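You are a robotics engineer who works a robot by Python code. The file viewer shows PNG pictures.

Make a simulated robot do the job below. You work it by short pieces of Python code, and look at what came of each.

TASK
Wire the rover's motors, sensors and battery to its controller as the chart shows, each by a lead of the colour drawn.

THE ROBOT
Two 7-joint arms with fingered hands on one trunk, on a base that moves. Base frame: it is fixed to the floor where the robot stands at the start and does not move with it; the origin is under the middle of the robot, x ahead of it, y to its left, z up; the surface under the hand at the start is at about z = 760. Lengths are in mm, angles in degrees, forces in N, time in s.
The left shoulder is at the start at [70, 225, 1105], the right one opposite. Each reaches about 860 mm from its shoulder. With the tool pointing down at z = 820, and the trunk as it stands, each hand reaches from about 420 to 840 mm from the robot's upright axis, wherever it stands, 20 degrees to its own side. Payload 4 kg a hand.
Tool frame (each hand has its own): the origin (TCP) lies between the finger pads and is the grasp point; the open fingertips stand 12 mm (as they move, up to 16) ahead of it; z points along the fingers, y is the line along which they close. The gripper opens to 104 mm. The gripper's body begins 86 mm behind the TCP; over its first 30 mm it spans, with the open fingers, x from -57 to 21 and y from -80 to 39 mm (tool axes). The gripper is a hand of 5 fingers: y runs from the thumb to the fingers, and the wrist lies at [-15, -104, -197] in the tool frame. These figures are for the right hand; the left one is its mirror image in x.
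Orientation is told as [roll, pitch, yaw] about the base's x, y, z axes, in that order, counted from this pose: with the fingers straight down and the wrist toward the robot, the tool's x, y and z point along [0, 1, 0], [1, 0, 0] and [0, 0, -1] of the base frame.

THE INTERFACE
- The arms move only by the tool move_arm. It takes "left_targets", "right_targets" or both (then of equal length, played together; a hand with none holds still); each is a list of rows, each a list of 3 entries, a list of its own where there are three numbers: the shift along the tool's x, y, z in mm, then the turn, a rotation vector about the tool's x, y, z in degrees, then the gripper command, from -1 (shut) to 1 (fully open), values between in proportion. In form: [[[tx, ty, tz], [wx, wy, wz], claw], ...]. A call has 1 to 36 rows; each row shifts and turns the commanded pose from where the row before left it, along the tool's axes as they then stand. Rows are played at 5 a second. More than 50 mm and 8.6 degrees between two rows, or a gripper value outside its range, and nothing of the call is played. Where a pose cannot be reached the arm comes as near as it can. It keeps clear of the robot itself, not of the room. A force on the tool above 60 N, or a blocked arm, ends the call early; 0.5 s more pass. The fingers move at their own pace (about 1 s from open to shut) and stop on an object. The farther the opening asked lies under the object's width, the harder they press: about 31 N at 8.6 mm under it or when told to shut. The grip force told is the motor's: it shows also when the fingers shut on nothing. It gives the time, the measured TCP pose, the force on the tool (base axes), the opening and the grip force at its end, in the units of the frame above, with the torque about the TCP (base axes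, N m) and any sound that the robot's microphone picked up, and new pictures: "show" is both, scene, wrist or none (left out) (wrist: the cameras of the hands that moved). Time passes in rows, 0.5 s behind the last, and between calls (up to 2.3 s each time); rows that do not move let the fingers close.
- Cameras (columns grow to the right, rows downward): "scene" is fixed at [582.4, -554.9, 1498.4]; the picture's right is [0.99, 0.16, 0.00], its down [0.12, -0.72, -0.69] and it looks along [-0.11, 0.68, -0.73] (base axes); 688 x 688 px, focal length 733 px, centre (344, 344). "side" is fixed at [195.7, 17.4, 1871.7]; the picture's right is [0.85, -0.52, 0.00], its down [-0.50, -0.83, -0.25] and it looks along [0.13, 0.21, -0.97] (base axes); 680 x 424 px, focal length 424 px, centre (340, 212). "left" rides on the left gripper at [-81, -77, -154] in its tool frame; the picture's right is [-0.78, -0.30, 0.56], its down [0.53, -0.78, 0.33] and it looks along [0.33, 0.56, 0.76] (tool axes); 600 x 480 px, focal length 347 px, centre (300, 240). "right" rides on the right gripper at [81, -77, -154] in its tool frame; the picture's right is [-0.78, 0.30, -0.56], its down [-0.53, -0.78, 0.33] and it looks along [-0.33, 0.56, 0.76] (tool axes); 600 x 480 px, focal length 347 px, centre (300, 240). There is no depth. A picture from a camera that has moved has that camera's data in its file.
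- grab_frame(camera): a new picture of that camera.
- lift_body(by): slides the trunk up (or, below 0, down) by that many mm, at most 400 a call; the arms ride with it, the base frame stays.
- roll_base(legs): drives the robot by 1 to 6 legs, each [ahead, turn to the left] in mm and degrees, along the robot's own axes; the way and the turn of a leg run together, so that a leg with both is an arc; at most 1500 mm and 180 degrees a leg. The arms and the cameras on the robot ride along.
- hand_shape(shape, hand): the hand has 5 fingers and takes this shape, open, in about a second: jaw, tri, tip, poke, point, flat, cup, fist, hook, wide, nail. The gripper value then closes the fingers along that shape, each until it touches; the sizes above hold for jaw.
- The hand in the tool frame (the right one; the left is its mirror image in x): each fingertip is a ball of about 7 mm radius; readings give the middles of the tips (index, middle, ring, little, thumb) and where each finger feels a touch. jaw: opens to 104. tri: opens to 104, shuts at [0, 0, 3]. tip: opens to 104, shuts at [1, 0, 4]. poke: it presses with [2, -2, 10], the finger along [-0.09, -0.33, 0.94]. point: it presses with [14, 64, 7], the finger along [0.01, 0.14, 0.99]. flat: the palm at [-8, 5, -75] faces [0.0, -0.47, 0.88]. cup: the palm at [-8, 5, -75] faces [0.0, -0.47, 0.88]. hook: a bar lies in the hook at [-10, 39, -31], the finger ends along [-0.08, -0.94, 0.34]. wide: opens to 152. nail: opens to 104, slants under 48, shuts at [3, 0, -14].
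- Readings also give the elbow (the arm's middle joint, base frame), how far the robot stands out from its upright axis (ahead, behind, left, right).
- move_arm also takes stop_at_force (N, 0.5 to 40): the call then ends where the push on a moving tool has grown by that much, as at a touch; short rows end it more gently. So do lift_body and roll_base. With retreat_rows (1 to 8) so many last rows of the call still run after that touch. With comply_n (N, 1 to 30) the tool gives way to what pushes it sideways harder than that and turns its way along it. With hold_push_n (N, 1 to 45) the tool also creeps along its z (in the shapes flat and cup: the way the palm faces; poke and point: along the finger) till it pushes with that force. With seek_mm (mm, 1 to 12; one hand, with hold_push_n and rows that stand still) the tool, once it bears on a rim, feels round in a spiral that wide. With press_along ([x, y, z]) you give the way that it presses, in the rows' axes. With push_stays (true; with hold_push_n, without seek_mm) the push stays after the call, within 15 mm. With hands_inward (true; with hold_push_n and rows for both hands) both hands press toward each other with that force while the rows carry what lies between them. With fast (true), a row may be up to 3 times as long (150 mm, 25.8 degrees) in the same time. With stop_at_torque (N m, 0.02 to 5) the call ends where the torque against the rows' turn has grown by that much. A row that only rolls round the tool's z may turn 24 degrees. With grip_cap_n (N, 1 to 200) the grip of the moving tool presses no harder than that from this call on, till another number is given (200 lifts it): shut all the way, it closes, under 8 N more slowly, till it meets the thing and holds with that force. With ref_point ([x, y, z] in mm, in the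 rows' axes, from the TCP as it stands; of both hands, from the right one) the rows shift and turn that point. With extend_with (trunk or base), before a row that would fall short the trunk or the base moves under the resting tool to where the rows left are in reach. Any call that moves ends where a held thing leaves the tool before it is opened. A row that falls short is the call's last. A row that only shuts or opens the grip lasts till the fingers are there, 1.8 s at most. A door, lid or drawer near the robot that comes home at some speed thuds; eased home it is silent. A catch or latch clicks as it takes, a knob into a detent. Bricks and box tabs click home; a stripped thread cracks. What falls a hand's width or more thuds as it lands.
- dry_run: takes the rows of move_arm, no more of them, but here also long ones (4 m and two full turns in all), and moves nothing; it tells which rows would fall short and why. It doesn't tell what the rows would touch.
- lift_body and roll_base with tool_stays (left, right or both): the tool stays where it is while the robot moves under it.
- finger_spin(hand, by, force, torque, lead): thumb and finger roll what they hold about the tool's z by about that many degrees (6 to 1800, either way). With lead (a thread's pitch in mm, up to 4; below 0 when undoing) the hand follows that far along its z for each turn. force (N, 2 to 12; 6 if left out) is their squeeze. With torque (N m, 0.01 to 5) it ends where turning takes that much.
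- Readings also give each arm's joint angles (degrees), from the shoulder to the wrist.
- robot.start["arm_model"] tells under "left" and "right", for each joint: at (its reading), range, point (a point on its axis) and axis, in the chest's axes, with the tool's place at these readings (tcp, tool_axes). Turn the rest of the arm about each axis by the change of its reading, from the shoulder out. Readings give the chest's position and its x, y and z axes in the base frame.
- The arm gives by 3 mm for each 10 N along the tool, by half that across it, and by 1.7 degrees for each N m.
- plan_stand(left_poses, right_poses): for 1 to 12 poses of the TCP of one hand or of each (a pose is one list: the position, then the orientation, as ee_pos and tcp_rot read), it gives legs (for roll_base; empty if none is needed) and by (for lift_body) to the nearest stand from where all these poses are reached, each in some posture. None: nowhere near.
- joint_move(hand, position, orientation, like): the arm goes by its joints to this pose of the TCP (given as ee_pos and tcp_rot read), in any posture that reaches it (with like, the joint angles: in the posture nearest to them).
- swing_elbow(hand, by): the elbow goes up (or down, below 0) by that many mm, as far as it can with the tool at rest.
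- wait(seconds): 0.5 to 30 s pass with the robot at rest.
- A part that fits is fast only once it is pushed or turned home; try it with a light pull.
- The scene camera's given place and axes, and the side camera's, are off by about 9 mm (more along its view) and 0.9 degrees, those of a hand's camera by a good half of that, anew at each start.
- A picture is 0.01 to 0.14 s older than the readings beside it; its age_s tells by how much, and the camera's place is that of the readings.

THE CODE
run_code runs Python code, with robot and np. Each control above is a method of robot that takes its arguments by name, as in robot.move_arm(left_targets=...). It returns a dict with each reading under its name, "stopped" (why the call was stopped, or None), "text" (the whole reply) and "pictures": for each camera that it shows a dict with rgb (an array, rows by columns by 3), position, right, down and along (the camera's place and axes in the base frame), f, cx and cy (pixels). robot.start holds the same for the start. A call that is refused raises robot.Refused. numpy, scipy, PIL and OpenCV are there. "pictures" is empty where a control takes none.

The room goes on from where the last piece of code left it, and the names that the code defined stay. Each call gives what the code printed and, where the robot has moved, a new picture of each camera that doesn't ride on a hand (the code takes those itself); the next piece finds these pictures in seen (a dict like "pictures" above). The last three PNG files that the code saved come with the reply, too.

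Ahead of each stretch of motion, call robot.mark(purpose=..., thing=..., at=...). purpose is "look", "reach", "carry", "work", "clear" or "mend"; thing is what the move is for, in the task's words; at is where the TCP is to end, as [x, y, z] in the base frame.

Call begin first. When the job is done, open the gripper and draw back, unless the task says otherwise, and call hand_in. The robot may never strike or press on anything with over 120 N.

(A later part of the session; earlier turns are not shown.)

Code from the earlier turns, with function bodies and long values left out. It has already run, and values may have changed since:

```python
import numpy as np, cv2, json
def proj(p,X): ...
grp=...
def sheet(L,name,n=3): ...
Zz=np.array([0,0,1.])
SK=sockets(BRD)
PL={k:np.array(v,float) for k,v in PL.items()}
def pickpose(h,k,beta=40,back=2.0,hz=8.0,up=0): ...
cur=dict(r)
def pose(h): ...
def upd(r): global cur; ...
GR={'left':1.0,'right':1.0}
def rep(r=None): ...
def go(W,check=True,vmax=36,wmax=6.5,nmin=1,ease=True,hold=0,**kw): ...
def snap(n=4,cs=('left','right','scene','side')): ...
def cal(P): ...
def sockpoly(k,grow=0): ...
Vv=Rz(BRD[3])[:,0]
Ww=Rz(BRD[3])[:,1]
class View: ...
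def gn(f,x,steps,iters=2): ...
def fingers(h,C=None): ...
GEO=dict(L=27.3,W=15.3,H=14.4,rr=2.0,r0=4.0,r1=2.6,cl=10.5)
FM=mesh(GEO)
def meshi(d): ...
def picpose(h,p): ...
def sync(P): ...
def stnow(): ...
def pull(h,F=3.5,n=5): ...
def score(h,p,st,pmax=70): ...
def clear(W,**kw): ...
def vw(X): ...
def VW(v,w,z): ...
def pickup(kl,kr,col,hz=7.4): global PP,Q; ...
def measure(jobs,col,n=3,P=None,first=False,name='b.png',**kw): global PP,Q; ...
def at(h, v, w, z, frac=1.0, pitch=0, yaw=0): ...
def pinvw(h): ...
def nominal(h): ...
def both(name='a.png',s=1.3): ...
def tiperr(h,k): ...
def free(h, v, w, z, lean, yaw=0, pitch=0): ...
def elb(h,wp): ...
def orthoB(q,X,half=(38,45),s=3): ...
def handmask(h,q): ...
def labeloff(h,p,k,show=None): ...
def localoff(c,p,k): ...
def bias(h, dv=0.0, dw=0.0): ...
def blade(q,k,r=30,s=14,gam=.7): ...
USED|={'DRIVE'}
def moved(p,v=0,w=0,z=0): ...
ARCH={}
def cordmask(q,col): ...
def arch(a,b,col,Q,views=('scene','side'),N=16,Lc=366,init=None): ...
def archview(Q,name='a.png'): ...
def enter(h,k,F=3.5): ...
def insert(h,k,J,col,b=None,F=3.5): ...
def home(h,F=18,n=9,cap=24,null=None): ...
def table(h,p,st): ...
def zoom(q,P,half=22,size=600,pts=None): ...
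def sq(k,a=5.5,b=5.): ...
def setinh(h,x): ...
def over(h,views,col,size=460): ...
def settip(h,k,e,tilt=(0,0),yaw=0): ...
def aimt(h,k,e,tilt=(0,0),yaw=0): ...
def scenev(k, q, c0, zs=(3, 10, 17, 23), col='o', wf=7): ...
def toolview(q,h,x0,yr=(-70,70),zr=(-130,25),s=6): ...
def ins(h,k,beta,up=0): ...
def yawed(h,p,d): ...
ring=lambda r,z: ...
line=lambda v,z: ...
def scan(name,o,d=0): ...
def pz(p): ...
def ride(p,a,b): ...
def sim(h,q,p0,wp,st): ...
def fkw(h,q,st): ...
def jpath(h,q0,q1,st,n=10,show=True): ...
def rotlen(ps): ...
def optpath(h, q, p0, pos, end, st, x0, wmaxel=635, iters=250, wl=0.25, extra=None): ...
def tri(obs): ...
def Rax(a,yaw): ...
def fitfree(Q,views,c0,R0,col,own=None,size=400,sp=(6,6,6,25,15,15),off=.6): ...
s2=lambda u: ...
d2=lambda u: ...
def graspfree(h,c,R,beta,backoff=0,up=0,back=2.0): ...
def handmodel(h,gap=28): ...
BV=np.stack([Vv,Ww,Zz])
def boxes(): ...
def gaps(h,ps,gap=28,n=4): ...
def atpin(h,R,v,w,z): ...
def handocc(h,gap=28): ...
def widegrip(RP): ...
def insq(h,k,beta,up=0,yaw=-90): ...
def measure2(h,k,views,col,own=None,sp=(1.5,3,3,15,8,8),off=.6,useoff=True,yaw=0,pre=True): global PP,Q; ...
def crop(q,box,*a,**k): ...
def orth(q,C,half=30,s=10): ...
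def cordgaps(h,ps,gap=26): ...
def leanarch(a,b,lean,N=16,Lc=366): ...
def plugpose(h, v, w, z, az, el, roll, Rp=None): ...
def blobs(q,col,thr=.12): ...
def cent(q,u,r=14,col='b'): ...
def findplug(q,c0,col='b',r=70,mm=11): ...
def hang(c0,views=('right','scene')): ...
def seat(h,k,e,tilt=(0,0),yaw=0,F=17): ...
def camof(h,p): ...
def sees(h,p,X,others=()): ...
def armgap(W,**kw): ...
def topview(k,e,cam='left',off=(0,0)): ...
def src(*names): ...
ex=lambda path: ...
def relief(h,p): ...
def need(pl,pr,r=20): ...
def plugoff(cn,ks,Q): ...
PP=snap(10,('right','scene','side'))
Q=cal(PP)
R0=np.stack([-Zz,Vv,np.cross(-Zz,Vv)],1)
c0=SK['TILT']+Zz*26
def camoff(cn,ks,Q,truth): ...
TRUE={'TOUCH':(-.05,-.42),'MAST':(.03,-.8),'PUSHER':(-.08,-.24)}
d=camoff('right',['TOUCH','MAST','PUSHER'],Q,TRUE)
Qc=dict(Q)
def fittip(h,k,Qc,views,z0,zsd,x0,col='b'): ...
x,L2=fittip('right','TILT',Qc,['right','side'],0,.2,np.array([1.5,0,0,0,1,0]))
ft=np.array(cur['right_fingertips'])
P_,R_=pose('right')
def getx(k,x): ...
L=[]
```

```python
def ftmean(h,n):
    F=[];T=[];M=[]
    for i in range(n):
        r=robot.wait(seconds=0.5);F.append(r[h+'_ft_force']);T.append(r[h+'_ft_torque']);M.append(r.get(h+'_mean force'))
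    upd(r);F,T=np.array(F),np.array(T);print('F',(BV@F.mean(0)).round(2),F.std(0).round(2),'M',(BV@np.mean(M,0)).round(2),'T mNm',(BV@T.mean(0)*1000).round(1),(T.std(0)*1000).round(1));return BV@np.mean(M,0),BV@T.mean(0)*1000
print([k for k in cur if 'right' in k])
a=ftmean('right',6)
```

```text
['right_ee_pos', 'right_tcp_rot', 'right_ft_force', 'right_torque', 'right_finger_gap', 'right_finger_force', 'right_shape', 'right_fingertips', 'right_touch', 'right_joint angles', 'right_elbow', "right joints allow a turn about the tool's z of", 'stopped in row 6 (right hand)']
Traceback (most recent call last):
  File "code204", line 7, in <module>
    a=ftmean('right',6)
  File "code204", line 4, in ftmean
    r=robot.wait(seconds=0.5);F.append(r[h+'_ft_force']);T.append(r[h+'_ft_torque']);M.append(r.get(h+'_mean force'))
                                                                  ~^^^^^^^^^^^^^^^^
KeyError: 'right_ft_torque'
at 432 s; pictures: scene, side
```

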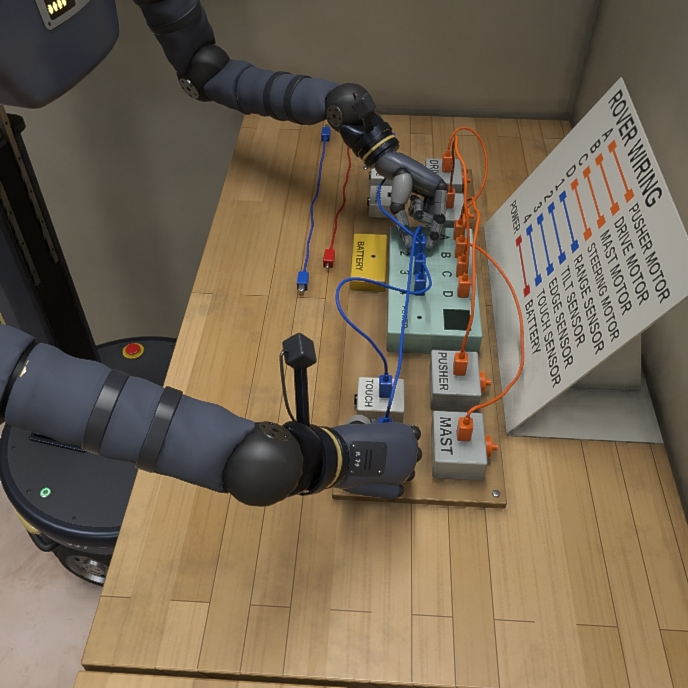

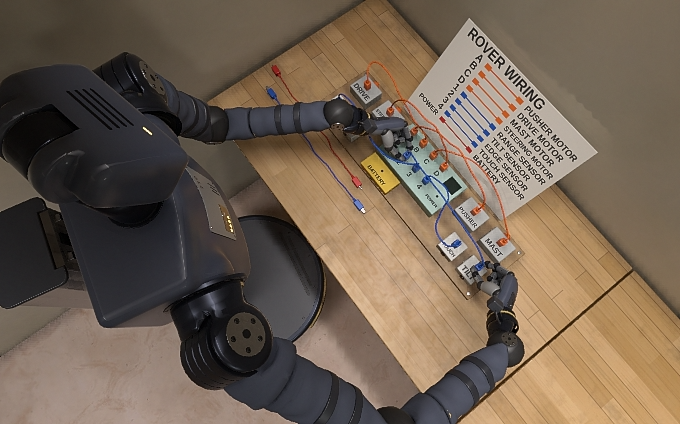

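```python
def ftmean(h,n):
    F=[];T=[];M=[]
    for i in range(n):
        r=robot.wait(seconds=0.5);F.append(r[h+'_ft_force']);T.append(r[h+'_torque']);M.append(r.get(h+'_mean force') or r[h+'_ft_force'])
    upd(r);F,T=np.array(F),np.array(T);print(T[:3].tolist(),'F',(BV@F.mean(0)).round(2),F.std(0).round(2),'M',(BV@np.mean(M,0)).round(2),'T mNm',(BV@T.mean(0)*1000).round(1),(T.std(0)*1000).round(1));return BV@np.mean(M,0),BV@T.mean(0)*1000
a=ftmean('right',5)
```

```text
[[0.01, 0.0, -0.02], [0.01, 0.01, 0.02], [-0.03, -0.01, -0.01]] F [0.12 0.63 1.52] [0.2  0.43 0.55] M [0.22 0.66 1.53] T mNm [ 0.9 10.   2. ] [15.5 16.7 16. ]
at 434 s; pictures: scene, side
```

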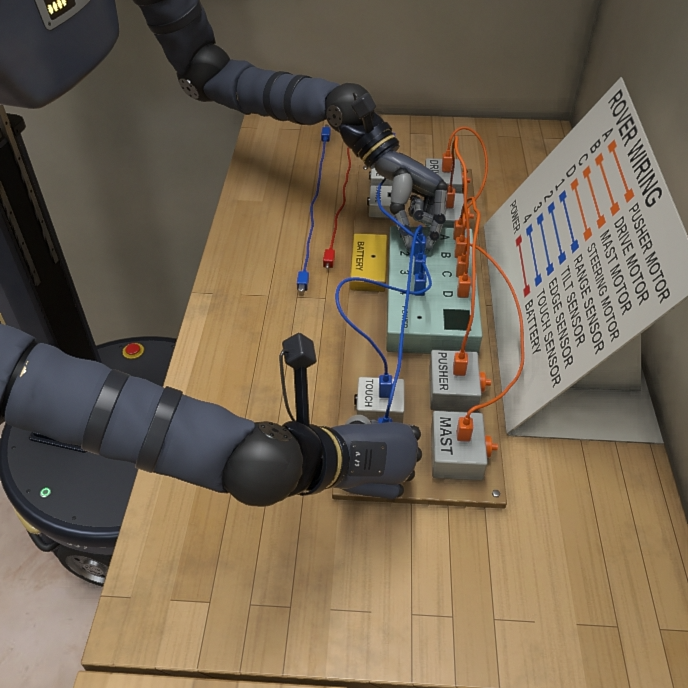

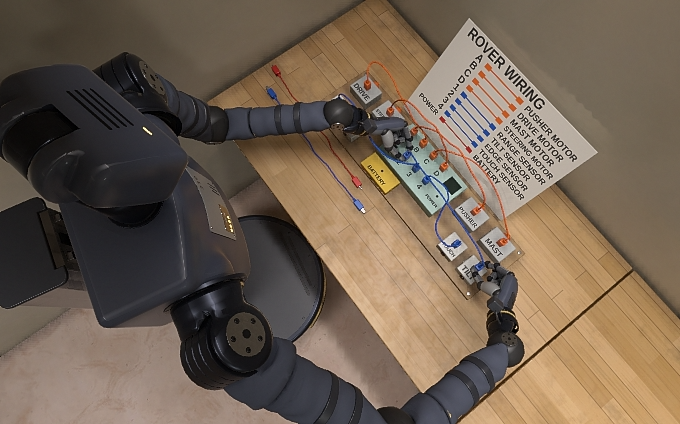

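```python
def retry(h,k,dv,dw,up=1.6,F=2.8,F2=17):
    sync(snap(1,(h,)));p=pose(h);z0=p[0][2]
    robot.mark(purpose='mend',thing='lead plug into socket '+k,at=moved(p,dv,dw,-14)[0].tolist())
    go({h:[moved(p,0,0,up),moved(p,dv,dw,up),moved(p,dv,dw,-6.5)]},vmax=1.7,wmax=2,ease=False,stop_at_force=F,check=False)
    sync(snap(1,(h,)));dep=z0-pose(h)[0][2];print('entered',round(dep,1),'shift',(BV@(pose(h)[0]-p[0])).round(2))
    if dep<2.4: print('ON THE RIM');return False
    return finish(h,k,F2)
def finish(h,k,F=17):
    robot.mark(purpose='work',thing='lead plug into socket '+k,at=(pose(h)[0]-Zz*9).tolist())
    hd=home(h,F,n=10,cap=24)
    if not(hd and 'snap' in hd):
        f=cur[h+'_ft_force'];hd=home(h,F+2.5,n=7,cap=26,null=[f[0],f[1]])
    if hd and 'snap' in hd: pull(h,2.0,5);USED.add(k);return True
    print('NO SNAP');return False
ok=retry('right','TILT',0.4,0.95);print(ok)
```

```text
t 436.6 stopped stopped in row 7 (right hand): the force on the tool changed by as much as was asked; the commanded pose now lies on the row's line, as far along as the tool got {"right joints allow a turn about the tool's z of": [120.0, -40.0], 'robot x, y, heading': [-10.3, 309.9, -5.6], 'chest position': [-8.8, 309.4, 1232.3], 'stopped in row 7 (right hand)': "the force on the tool changed by as much as was asked; the commanded pose now lies on the row's line, as far along as the tool got"}
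  left [563.9, 293.6, 829.9] [-46.2, 0.0, 8.4] F [-1.1, -0.4, 0.0] gap 7.8 23.9 q [12, 12, -24, 95, 22, -44, 53] el [167, 584, 916] {'left_touch': [[-0.4, 7.3, 3.8], None, None, None, [-0.9, -9.3, 3.5]]}
  right [552.8, -47.9, 827.1] [45.0, 1.8, 1.5] F [0.7, 0.9, 0.1] gap 11.7 12.9 q [43, 52, -61, 61, 130, -42, -22] el [168, -183, 1078] {'right_touch': [[1.8, 8.1, 4.2], None, None, None, [1.3, -7.9, 2.4]]}
entered 4.5 shift [ 0.28  1.63 -4.46]
right home: heard None F [-2.1, 2.4, 16.3] grip 23.5 sank 6.0 z 822.1 None rot [45.4, 1.3, 1.4]
right home: heard snap F [-1.5, -16.7, 10.3] grip 26.1 sank 2.8 z 819.3 None rot [44.4, 1.5, 0.7]
right pull: force [0.1, 2.7, 9.2] [-1.63, -3.06, 10.01] rose -1.4 None None
True
at 442 s; pictures: scene, side
```

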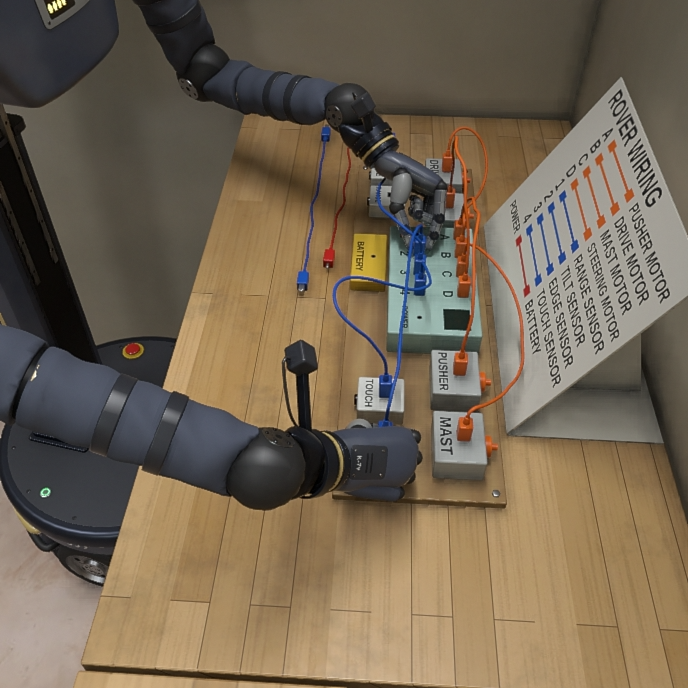

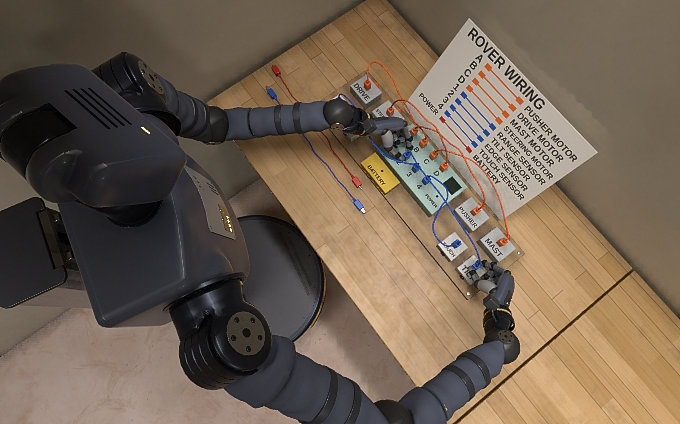

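```python
r=upd(robot.wait(seconds=0.5));f=np.array(r['right_mean force']);print(f,r['right_finger_gap'],r['right_ee_pos'])
p=pose('right');d=np.r_[f[:2]*0.15,(f[2]+3)*0.27];print(d)
robot.mark(purpose='work',thing='light pull on the plug in TILT sensor',at=(p[0]+d).tolist())
r=go({'right':[(p[0]+d,p[1])]},vmax=1.5,hold=3,check=False,ease=False);print(r.get('heard'))
```

```text
[-0.05  2.79  9.71] 9.5 [553.8, -44.1, 817.6]
[-0.0075  0.4185  3.4317]
t 443.7 stopped None {"right joints allow a turn about the tool's z of": [120.0, -30.0], 'robot x, y, heading': [-10.3, 309.9, -5.6], 'chest position': [-11.5, 311.3, 1230.7]}
  left [564.1, 292.9, 829.9] [-46.3, -0.1, 8.3] F [1.2, -0.5, -1.7] gap 7.4 23.8 q [12, 12, -24, 95, 22, -44, 53] el [168, 580, 916] {'left_mean force': [1.28, -0.44, -1.29], 'left_touch': [[-0.9, 6.9, 4.0], None, None, None, [-0.9, -9.5, 2.6]]}
  right [554.3, -45.6, 817.2] [45.4, 1.6, 1.7] F [-1.3, 3.8, 8.8] gap 9.8 26.1 q [42, 50, -59, 59, 130, -43, -24] el [175, -174, 1066] {'right_mean force': [-1.97, 3.88, 8.74], 'right_touch': [[1.5, 6.8, 4.4], None, None, None, [1.5, -9.6, 3.4]]}
None
at 444 s; pictures: scene, side
```

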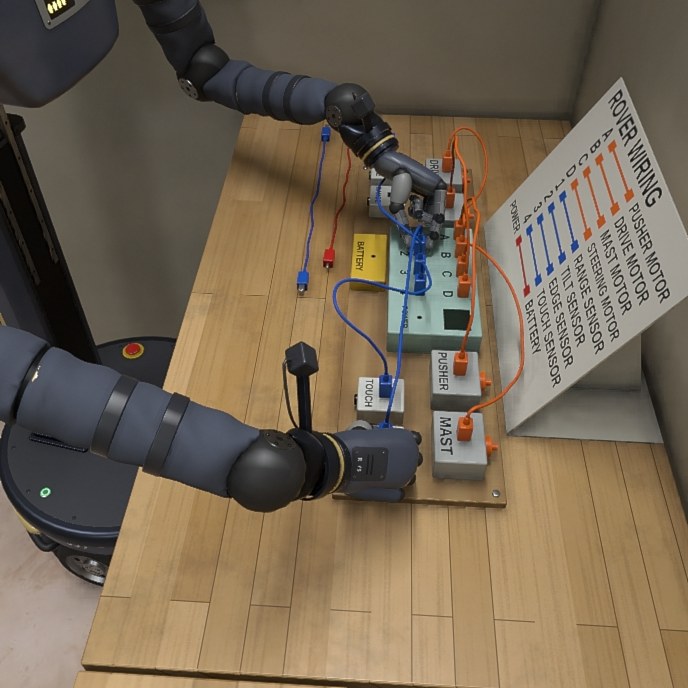

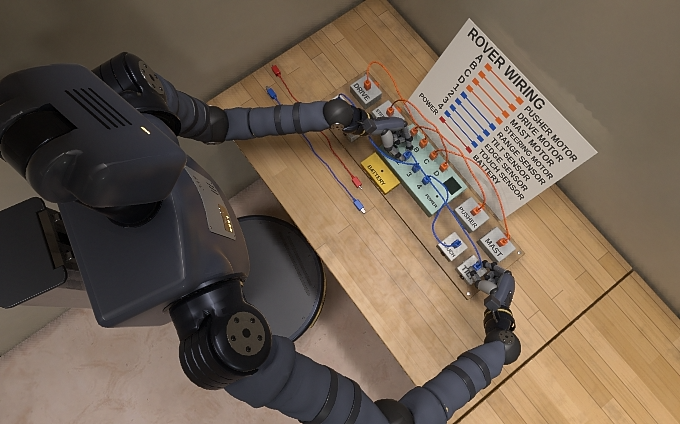

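```python
print(r['text'])
Q=cal(snap(3))
sheet([crop(Q['scene'],(280,360,480,540),3.3),crop(Q['side'],(440,220,560,350),5),crop(Q['right'],(150,150,550,480),1.65),crop(Q['left'],(0,0,600,480),1.1)],'a.png',2)
print(gaps('right',[pose('right')],10,6))
```

```text
t: 443.7
left_ee_pos: [564.1, 292.9, 829.9]
left_tcp_rot: [-46.3, -0.1, 8.3]
left_ft_force: [1.2, -0.5, -1.7]
left_mean force: [1.28, -0.44, -1.29]
left_torque: [0.04, -0.01, 0.01]
left_finger_gap: 7.4
left_finger_force: 23.8
left_shape: tip
left_fingertips: [[-0.5, 11.8, 5.8], [7.6, -1.8, -59.1], [24.2, -3.7, -66.6], [37.0, -5.9, -70.8], [-1.5, -12.7, 1.7]]
left_touch: [[-0.9, 6.9, 4.0], -, -, -, [-0.9, -9.5, 2.6]]
left_joint angles: [11.5, 12.3, -24.0, 95.3, 21.8, -44.3, 53.2]
left_elbow: [168.5, 580.1, 915.8]
right_ee_pos: [554.3, -45.6, 817.2]
right_tcp_rot: [45.4, 1.6, 1.7]
right_ft_force: [-1.3, 3.8, 8.8]
right_mean force: [-1.97, 3.88, 8.74]
right_torque: [0.08, 0.02, 0.0]
right_finger_gap: 9.8
right_finger_force: 26.1
right_shape: tip
right_fingertips: [[1.4, 11.4, 3.7], [-9.0, -2.2, -59.3], [-26.4, -3.8, -66.1], [-36.5, -5.7, -70.1], [0.7, -14.7, 1.6]]
right_touch: [[1.5, 6.8, 4.4], -, -, -, [1.5, -9.6, 3.4]]
right_joint angles: [41.7, 49.7, -58.7, 58.7, 129.6, -42.8, -23.8]
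right_elbow: [174.7, -173.5, 1065.7]
right joints allow a turn about the tool's z of: [120.0, -30.0]
trunk travel left (down, up): [-726.0, 214.0]
robot x, y, heading: [-10.3, 309.9, -5.6]
stands out: [647.0, 270.0, 357.0, 540.0]
chest position: [-11.5, 311.3, 1230.7]
chest axes: [[0.9953, -0.0972, 0.0009], [0.0972, 0.9953, -0.0009], [-0.0008, 0.001, 1.0]]
[('plug TILT', -4), ('relief TILT', 0), ('TILT', 8), ('relief TOUCH', 22), ('MAST', 28), ('plug TOUCH', 34)]
at 444 s; pictures: a.png
```

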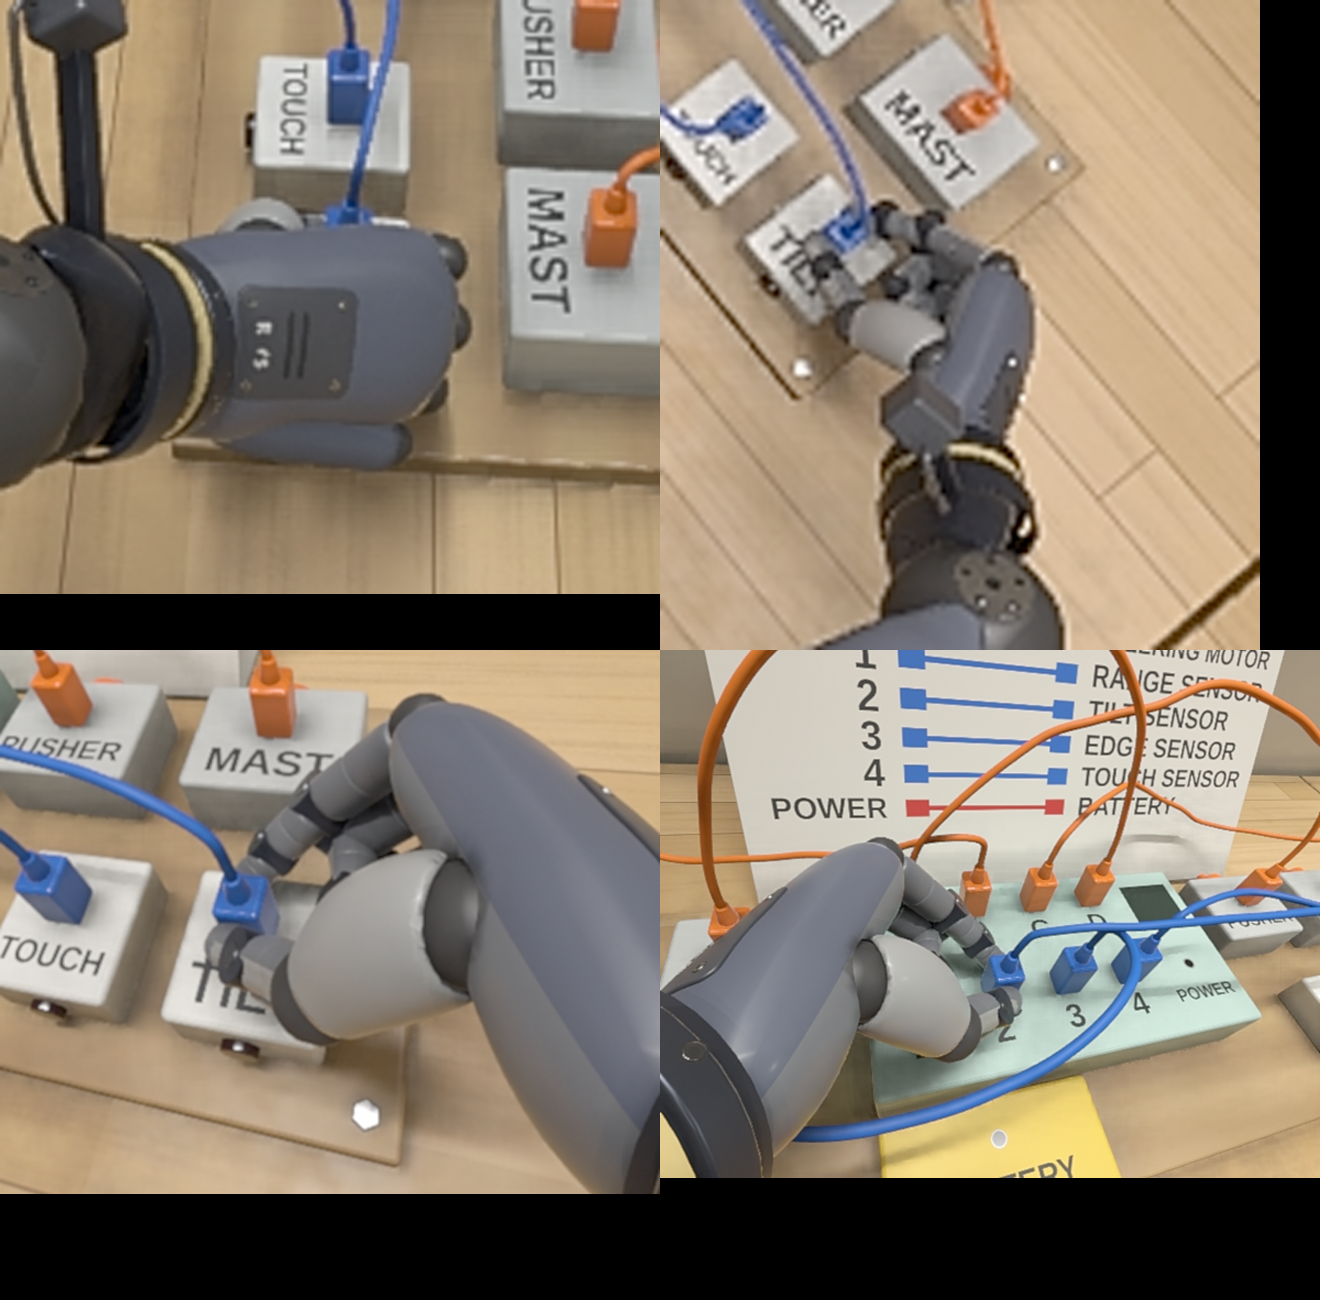

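```python
r=pull('right',2.0,7);print(r['right_ee_pos'],r['chest position'])
r=upd(robot.wait(seconds=0.5));print(r['right_mean force'],r['right_ee_pos'])
```

```text
right pull: force [-1.7, 1.9, 10.1] [-2.38, 2.84, 9.11] rose 0.1 None None
[554.0, -45.3, 817.3] [-11.5, 311.1, 1230.7]
[-2.14, 2.59, 9.14] [554.0, -45.2, 817.3]
at 446 s; pictures: scene, side
```

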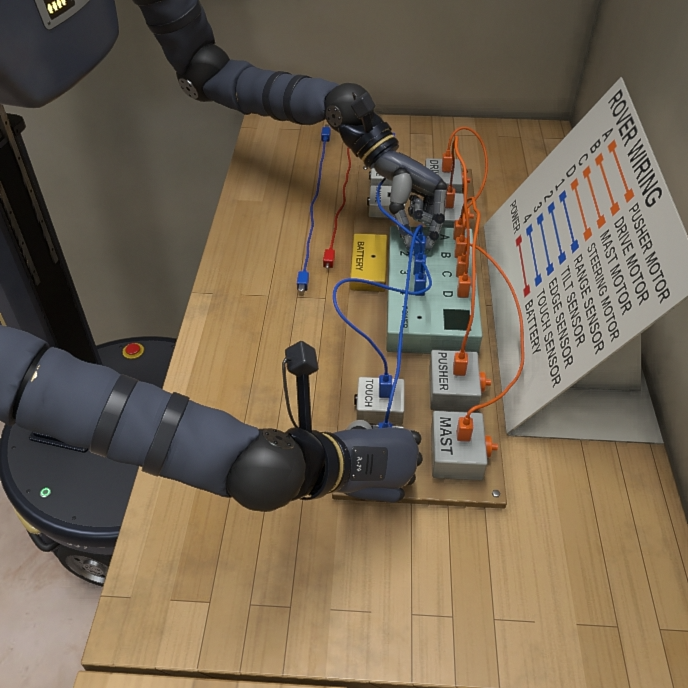

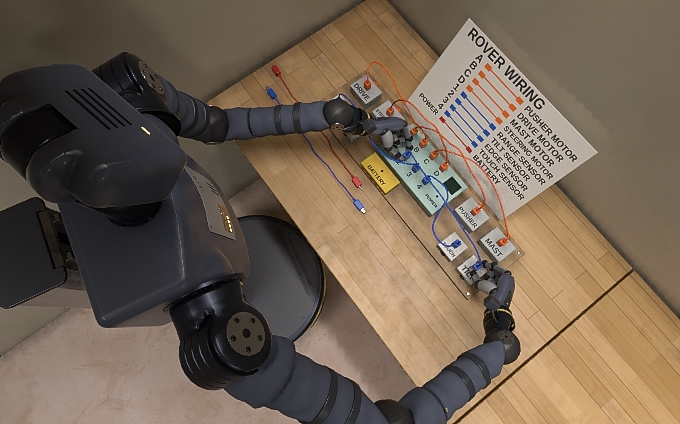

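```python
R_=pose('right')[1];d=(R_.T@np.array([-0.1,0.15,1.0])).tolist()
print(robot.dry_run(right_targets=[[d,[0,0,0],-1.0]]*2)['text'][:600])
r=upd(robot.move_arm(right_targets=[[d,[0,0,0],-1.0]]*2+[[[0,0,0],[0,0,0],-1.0]]*3));rep(r);print(r.get('heard'),r['right_torque'])
```

```text
every row is in reach
right fingertips at the last pose, as now bent (base frame): [[563.0, -44.0, 809.0], [553.0, -96.0, 847.0], [551.0, -113.0, 840.0], [549.0, -124.0, 835.0], [540.0, -47.0, 811.0]]
t 447.1 stopped None {"right joints allow a turn about the tool's z of": [120.0, -30.0], 'robot x, y, heading': [-10.3, 309.9, -5.6], 'chest position': [-11.7, 311.3, 1230.7]}
  left [564.1, 292.8, 830.1] [-46.3, -0.2, 8.3] F [3.1, -1.4, -1.6] gap 7.1 24.5 q [12, 12, -24, 95, 22, -44, 53] el [168, 580, 916] {'left_mean force': [2.49, -0.53, -1.61], 'left_touch': [[-0.6, 6.5, 4.2], None, None, None, [-0.7, -8.5, 2.8]]}
  right [554.0, -46.0, 816.9] [45.4, 1.8, 1.7] F [-3.3, 3.3, 9.7] gap 10.4 25.7 q [42, 50, -59, 58, 130, -43, -24] el [174, -176, 1070] {'right_mean force': [-3.72, 3.62, 9.66], 'right_touch': [[1.5, 7.1, 3.2], None, None, None, [0.4, -9.4, 2.4]]}
None [0.07, 0.05, 0.0]
at 447 s; pictures: scene, side
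```

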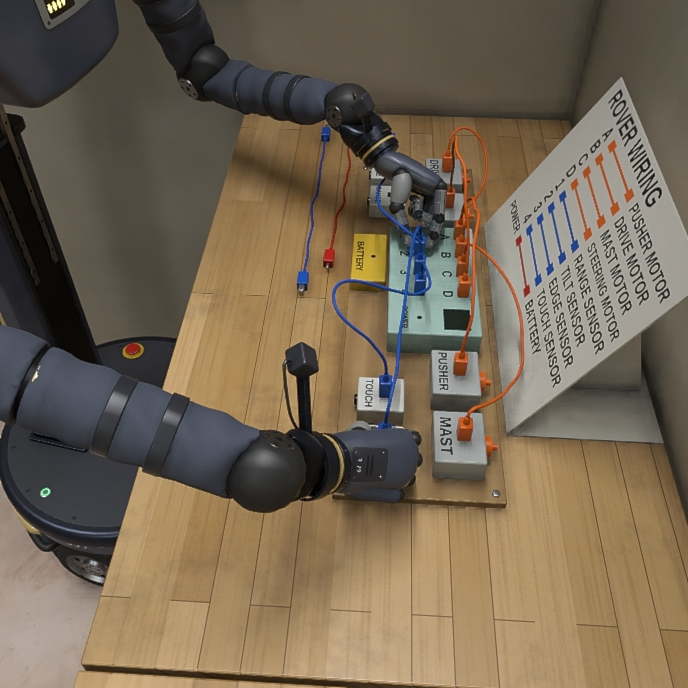

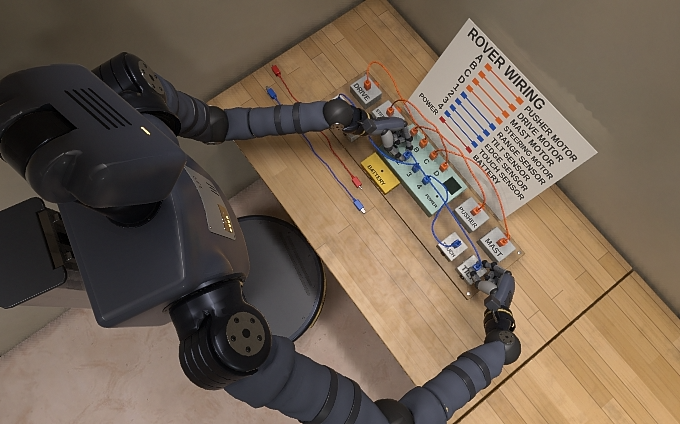

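```python
import re,json
def cmdgap(h):
    t=robot.dry_run(**{h+'_targets':[[[0,0,0],[0,0,0],GR[h]]]})['text'];X=np.array(json.loads(t[t.index('[['):t.rindex(']]')+2]))
    P_,R_=pose(h);M=P_+np.array(cur[h+'_fingertips'])@R_.T;print(h,'commanded minus measured',(X-M).round(1).tolist());return (X-M).mean(0)
gR=cmdgap('right');gL=cmdgap('left');print(gR,gL)
```

```text
right commanded minus measured [[-1.7, 3.6, -3.4], [6.2, -84.7, -18.3], [5.7, -93.9, -42.3], [5.5, -100.3, -57.2], [-1.5, 1.9, -3.8]]
left commanded minus measured [[0.5, -2.8, -4.2], [3.0, 14.6, 82.6], [-0.5, 37.8, 92.3], [-1.9, 55.6, 99.1], [-0.9, -1.1, -4.2]]
[  2.84499694 -54.68919391 -25.00713625] [ 0.05810475 20.80864631 53.12314204]
at 447 s; pictures: scene, side
```

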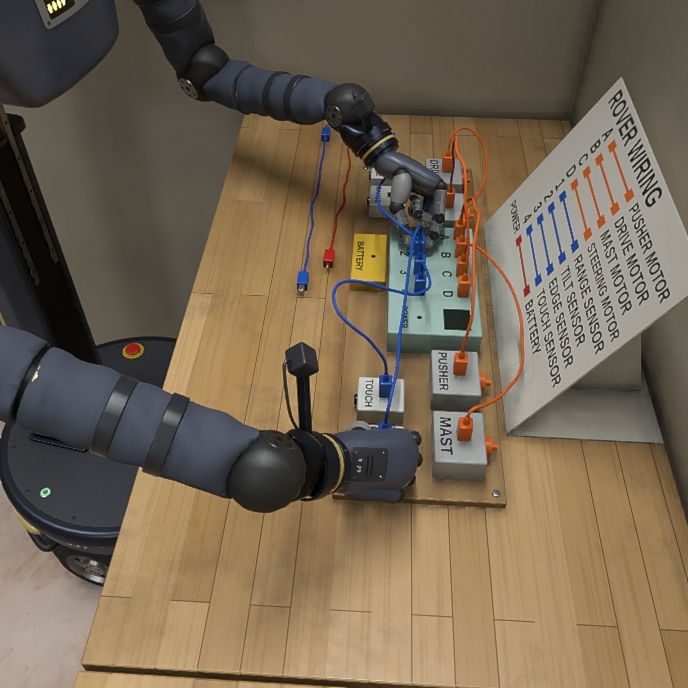

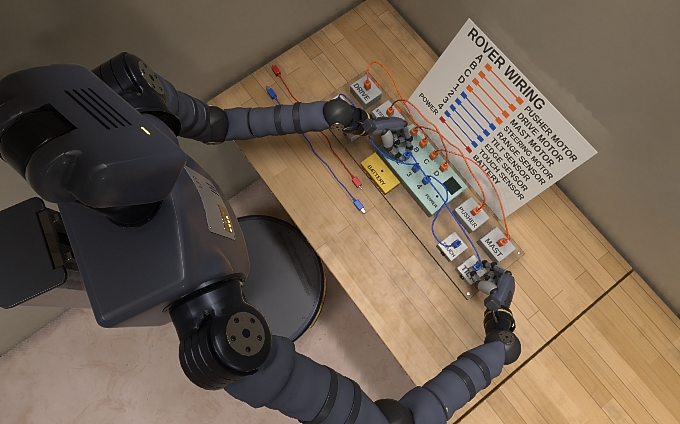

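```python
for h in('right','left'):
    print(robot.dry_run(**{h+'_targets':[[[0,0,0],[0,0,0],GR[h]]]})['text'])
    P_,R_=pose(h);print(P_,cur[h+'_tcp_rot'],R_.round(2).tolist());print(cur[h+'_fingertips']);print((P_+np.array(cur[h+'_fingertips'])@R_.T).round(1).tolist())
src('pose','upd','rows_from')
```

```text
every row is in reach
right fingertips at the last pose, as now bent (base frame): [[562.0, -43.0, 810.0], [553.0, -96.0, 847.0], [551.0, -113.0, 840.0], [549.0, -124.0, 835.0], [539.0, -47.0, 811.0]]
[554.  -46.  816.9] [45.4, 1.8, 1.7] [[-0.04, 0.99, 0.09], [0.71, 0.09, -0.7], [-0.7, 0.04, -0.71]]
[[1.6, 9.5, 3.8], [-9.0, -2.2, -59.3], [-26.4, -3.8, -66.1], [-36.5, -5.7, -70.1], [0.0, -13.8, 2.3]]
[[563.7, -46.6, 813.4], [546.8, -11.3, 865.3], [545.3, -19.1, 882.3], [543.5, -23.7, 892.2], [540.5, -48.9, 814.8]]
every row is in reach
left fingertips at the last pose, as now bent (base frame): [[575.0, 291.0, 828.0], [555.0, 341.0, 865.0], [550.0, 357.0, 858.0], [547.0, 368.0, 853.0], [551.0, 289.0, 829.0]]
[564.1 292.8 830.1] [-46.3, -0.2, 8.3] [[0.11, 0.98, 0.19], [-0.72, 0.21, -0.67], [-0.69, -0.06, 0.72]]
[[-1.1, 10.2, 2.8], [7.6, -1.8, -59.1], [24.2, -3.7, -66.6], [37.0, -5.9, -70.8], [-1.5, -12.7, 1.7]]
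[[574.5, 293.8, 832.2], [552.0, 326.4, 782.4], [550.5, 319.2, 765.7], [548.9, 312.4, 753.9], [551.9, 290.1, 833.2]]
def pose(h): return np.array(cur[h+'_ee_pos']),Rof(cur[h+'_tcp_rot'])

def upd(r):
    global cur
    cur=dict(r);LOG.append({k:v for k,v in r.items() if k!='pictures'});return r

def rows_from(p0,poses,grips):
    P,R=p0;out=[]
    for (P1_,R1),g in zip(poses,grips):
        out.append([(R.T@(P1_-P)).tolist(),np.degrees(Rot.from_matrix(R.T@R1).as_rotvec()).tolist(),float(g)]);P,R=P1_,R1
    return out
at 447 s; pictures: scene, side
```

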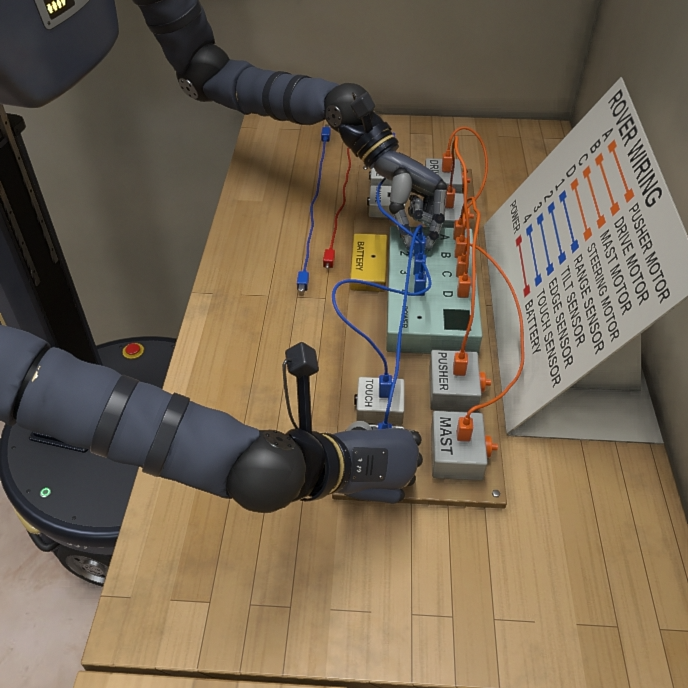

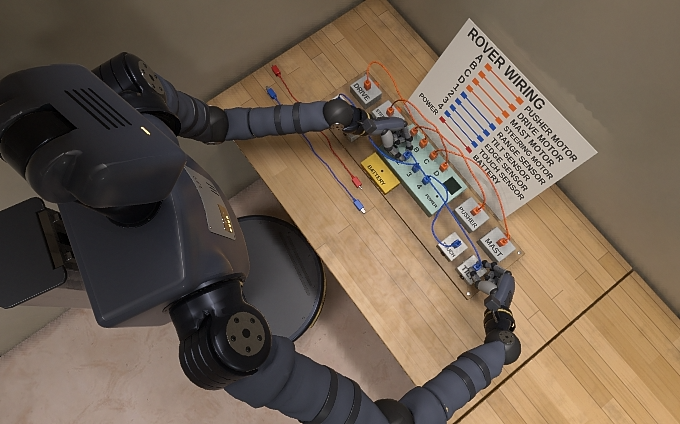

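```python
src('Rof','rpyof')
R0=np.array([[0,1,0],[1,0,0],[0,0,-1.]])
PP=snap(1,('left','right'))
for h in('right','left'):
    P_,R_=pose(h);print((P_+np.array(cur[h+'_fingertips'])@R_.T).round(1).tolist(),'vs picture',np.abs(picpose(h,PP[h])[1]-R_).max().round(3))
# which of my scratch names are used as globals by helper functions?
import types,dis
used={}
for n,f in list(globals().items()):
    if isinstance(f,types.FunctionType):
        def walk(co):
            for i in dis.get_instructions(co):
                if i.opname=='LOAD_GLOBAL': used.setdefault(i.argval,set()).add(n)
            for k in co.co_consts:
                if isinstance(k,types.CodeType): walk(k)
        walk(f.__code__)
print({k:sorted(v)[:4] for k,v in used.items() if k in globals() and not callable(globals()[k]) and not isinstance(globals()[k],types.ModuleType)})
```

```text
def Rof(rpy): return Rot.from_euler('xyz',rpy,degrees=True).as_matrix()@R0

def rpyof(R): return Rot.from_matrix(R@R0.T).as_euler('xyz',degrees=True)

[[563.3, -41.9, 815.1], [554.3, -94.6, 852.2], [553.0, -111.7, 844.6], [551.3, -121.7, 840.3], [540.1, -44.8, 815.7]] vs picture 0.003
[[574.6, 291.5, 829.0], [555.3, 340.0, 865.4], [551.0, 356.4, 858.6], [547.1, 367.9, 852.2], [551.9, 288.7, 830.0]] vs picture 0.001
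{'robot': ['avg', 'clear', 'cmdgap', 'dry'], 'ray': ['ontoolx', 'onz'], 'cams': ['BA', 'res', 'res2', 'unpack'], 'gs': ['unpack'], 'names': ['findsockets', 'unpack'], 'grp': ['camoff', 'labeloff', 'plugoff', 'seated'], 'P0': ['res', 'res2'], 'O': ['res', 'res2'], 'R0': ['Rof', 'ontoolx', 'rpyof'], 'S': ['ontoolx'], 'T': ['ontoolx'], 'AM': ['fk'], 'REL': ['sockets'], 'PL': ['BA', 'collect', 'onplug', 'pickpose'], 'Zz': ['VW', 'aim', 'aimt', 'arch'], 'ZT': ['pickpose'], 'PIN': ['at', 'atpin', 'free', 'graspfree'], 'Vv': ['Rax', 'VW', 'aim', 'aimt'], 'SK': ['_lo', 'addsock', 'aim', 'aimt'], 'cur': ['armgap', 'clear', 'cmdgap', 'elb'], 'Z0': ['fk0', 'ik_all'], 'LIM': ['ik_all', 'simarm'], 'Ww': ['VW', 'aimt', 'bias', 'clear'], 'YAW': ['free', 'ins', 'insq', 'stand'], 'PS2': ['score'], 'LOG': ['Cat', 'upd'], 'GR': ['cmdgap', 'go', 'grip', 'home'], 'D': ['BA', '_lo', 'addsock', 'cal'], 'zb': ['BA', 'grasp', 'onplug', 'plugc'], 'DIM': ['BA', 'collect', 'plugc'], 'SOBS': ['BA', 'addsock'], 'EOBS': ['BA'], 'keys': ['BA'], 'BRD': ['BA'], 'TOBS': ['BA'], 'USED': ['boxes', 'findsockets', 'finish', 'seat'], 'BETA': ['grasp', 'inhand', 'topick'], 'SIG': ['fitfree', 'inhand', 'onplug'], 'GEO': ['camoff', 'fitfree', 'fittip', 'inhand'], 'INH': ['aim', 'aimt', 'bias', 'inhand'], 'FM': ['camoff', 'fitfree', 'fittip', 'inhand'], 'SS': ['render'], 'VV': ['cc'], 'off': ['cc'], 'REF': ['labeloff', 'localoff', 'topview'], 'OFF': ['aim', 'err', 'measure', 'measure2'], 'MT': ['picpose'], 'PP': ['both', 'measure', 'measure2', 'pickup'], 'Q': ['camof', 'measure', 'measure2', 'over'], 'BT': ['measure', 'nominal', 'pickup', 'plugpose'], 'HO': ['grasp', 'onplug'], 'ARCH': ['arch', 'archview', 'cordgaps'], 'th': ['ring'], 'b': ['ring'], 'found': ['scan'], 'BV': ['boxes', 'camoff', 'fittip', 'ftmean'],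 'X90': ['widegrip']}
at 447 s; pictures: none, as the robot has not moved
```

```python
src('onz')
def ray(q,u):
    d=np.array(q['along'])+np.array(q['right'])*(u[0]-q['cx'])/q['f']+np.array(q['down'])*(u[1]-q['cy'])/q['f'];return d/np.linalg.norm(d)
robot.mark(purpose='work',thing='light pull on the plug in TILT sensor',at=(pose('right')[0]+Zz*2).tolist())
r=pull('right',2.0,6);print(r['right_ee_pos'])
r=upd(robot.wait(seconds=0.5));print(r['right_mean force'],r['right_ee_pos'],r['left_mean force'])
```

```text
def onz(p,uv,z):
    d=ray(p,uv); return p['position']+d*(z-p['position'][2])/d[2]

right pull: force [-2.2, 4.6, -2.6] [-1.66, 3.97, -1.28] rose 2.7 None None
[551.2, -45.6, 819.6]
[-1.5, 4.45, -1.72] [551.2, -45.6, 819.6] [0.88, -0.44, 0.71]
at 449 s; pictures: scene, side
```

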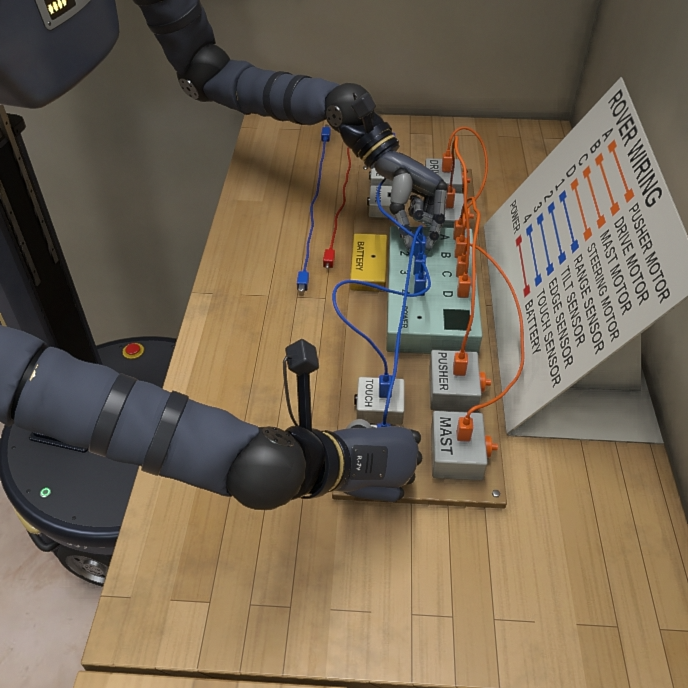

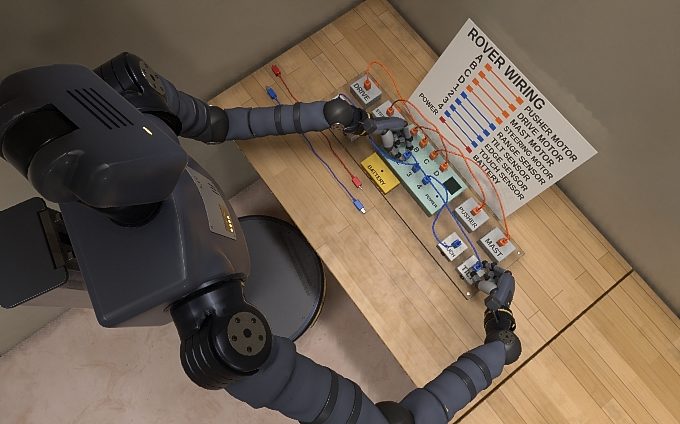

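```python
PP=snap(3);sync(PP);Q=cal(PP)
t_=np.linspace(0,1,17);A_=SK['s2']+Zz*38;B_=SK['TILT']+Zz*38
arch('s2','TILT','b',Q,views=('scene','side','right'),init=A_+np.outer(t_,B_-A_)+np.outer(np.sin(np.pi*t_)**.5*45,Zz))
init=np.array([VW(*p) for p in[(588,152,850),(594,130,880),(575,90,890),(535,70,915),(500,50,930),(495,20,915),(515,-5,890),(538,-20,870),(545,-22,838)]]);init=np.stack([np.interp(t_*8,np.arange(9),init[:,i]) for i in range(3)],1)
arch('s4','TOUCH','b',Q,views=('scene','side'),init=init)
def archshow(Q,keys,views=(('scene',(310,150,500,470),2.4),('side',(350,90,520,300),3.6))):
    out=[]
    for cn,box,s in views:
        im=crop(Q[cn],box,s).astype(np.uint8).copy()
        for k in keys:
            for u in (proj(Q[cn],ARCH[k])-box[:2])*s: cv2.circle(im,tuple(np.round(u).astype(int)),3,(255,255,0),-1)
        out.append(im)
    return out
sheet(archshow(Q,[('s2','TILT'),('s4','TOUCH')]),'a.png',2)
for h,k,bb in[('right','RR',42),('right','RR',46),('right','B2R',42),('left','RL',40),('left','B2L',40)]:
    p=pickpose(h,k,bb,hz=7.2);S_=handmodel(h,24);X_=p[0]+S_[:,:3]@p[1].T
    oth={j:round((np.linalg.norm(X_-np.r_[PL[j][:2],769],axis=1)-S_[:,3]).min()-10) for j in('RR','RL','B2R','B2L') if j!=k}
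    print(h,k,bb,gaps(h,[p],24,3),oth,'score',round(score(h,p,stnow())),cordgaps(h,[p],24))
```

```text
s2 TILT cost 40 [[588, 236, 850], [581, 206, 882], [572, 162, 892], [568, 116, 895], [562, 71, 887], [559, 24, 883], [554, -22, 880], [550, -67, 870], [545, -97, 838]]
s4 TOUCH cost 112 [[588, 152, 850], [583, 138, 892], [571, 108, 923], [543, 72, 921], [504, 49, 918], [479, 16, 926], [500, -18, 912], [532, -24, 881], [545, -22, 838]]
right RR 42 [('bat', -2), ('board', -1), ('table', 1)] {'RL': 220, 'B2R': 44, 'B2L': 154} score 9 {'C-MAST': 179, 's4-TOUCH': 160, 'B-DRIVE': 164, 'A-PUSHER': 156, 'D-STEERING': 141, 's3-EDGE': 62, 's2-TILT': 109}
right RR 46 [('bat', -3), ('board', 0), ('table', 1)] {'RL': 226, 'B2R': 44, 'B2L': 161} score 10 {'C-MAST': 178, 's4-TOUCH': 157, 'B-DRIVE': 163, 'A-PUSHER': 155, 'D-STEERING': 141, 's3-EDGE': 60, 's2-TILT': 108}
right B2R 42 [('table', 1), ('board', 29), ('bat', 32)] {'RR': 12, 'RL': 293, 'B2L': 224} score 13 {'C-MAST': 197, 's4-TOUCH': 153, 'B-DRIVE': 191, 'A-PUSHER': 188, 'D-STEERING': 194, 's3-EDGE': 93, 's2-TILT': 132}
left RL 40 [('table', 1), ('wall', 42), ('board', 85)] {'RR': 221, 'B2R': 267, 'B2L': 19} score 16 {'C-MAST': 393, 's4-TOUCH': 393, 'B-DRIVE': 192, 'A-PUSHER': 334, 'D-STEERING': 273, 's3-EDGE': 133, 's2-TILT': 323}
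left B2L 40 [('table', 1), ('board', 60), ('EDGE', 76)] {'RR': 180, 'RL': 47, 'B2R': 215} score 16 {'C-MAST': 375, 's4-TOUCH': 362, 'B-DRIVE': 197, 'A-PUSHER': 328, 'D-STEERING': 258, 's3-EDGE': 115, 's2-TILT': 303}
at 449 s; pictures: a.png
```

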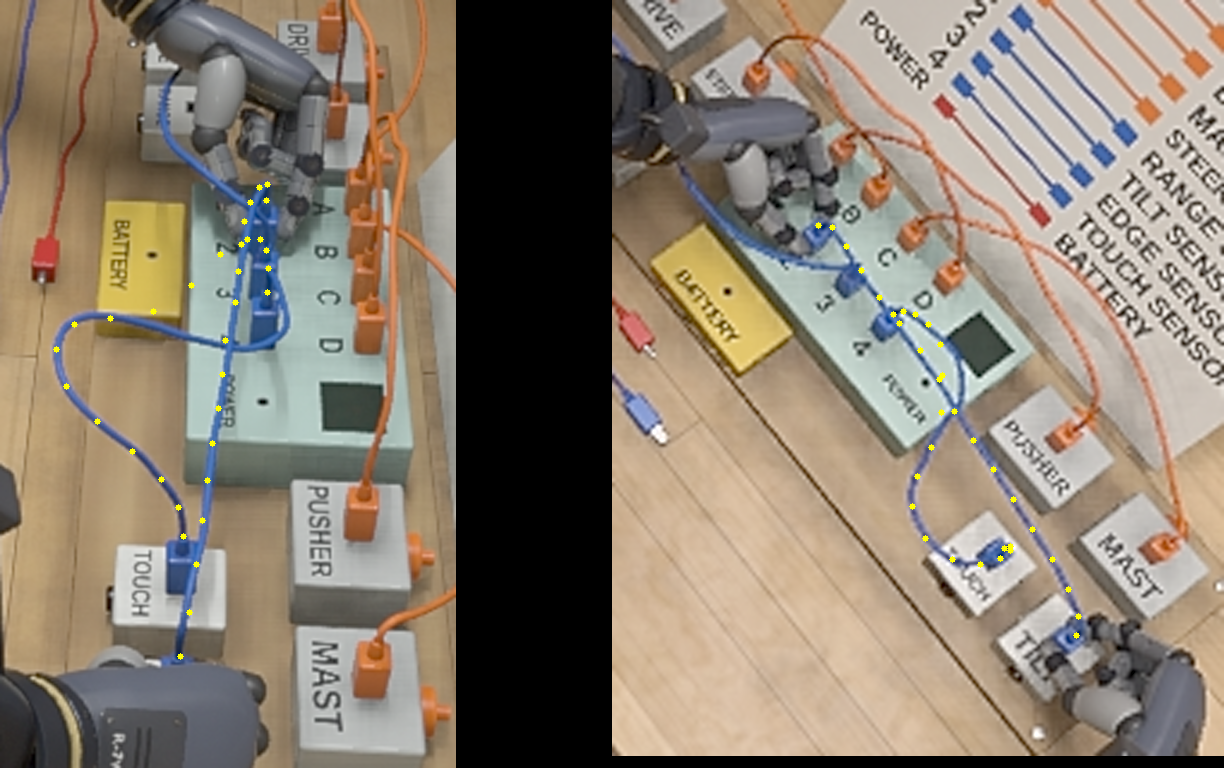

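```python
init=np.array([VW(*p) for p in[(588,152,850),(598,130,878),(596,95,882),(565,66,878),(525,55,895),(488,35,920),(490,-8,920),(528,-24,885),(545,-22,838)]]);init=np.stack([np.interp(t_*8,np.arange(9),init[:,i]) for i in range(3)],1)
arch('s4','TOUCH','b',Q,views=('scene','side'),init=init)
arch('s3','EDGE','b',Q,views=('scene','side'),init=ARCH[('s3','EDGE')])
sheet(archshow(Q,[('s3','EDGE'),('s4','TOUCH')],(('scene',(310,110,500,430),2.4),('side',(320,70,500,280),3.6))),'a.png',2)
st=stnow()
for bb in(30,35,40,45):
    for h,k in(('left','s1'),('right','RANGE')):
        p=ins(h,k,bb);print(h,k,bb,gaps(h,[p],13,4),round(score(h,p,st)),{a:b for a,b in cordgaps(h,[p],13).items() if b<25})
```

```text
s4 TOUCH cost 65 [[588, 152, 850], [591, 126, 883], [582, 84, 890], [544, 62, 895], [504, 51, 916], [480, 18, 927], [500, -16, 911], [532, -24, 881], [545, -22, 838]]
s3 EDGE cost 148 [[588, 194, 850], [562, 201, 884], [531, 229, 898], [521, 272, 907], [519, 317, 917], [532, 360, 907], [540, 400, 888], [540, 440, 865], [545, 473, 838]]
left s1 30 [('ctl', 7), ('plug A', 18), ('relief A', 18), ('relief STEERING', 20)] 19 {'A-PUSHER': 23, 'D-STEERING': 9, 's3-EDGE': -2}
right RANGE 30 [('RANGE', 7), ('STEERING', 30), ('ctl', 32), ('board', 37)] 29 {'s3-EDGE': -12}
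left s1 35 [('ctl', 7), ('relief STEERING', 17), ('plug A', 17), ('plug STEERING', 18)] 18 {'A-PUSHER': 24, 'D-STEERING': 8, 's3-EDGE': -8}
right RANGE 35 [('RANGE', 7), ('ctl', 27), ('STEERING', 28), ('board', 37)] 31 {'s3-EDGE': -11}
left s1 40 [('ctl', 7), ('plug STEERING', 15), ('relief STEERING', 16), ('plug A', 17)] 17 {'D-STEERING': 8, 's3-EDGE': -13}
right RANGE 40 [('RANGE', 7), ('ctl', 21), ('STEERING', 26), ('board', 37)] 32 {'s3-EDGE': -6}
left s1 45 [('ctl', 7), ('relief STEERING', 12), ('STEERING', 12), ('plug STEERING', 12)] 16 {'D-STEERING': 6, 's3-EDGE': -15}
right RANGE 45 [('RANGE', 7), ('ctl', 15), ('STEERING', 24), ('board', 37)] 33 {'s3-EDGE': 1}
at 449 s; pictures: a.png
```

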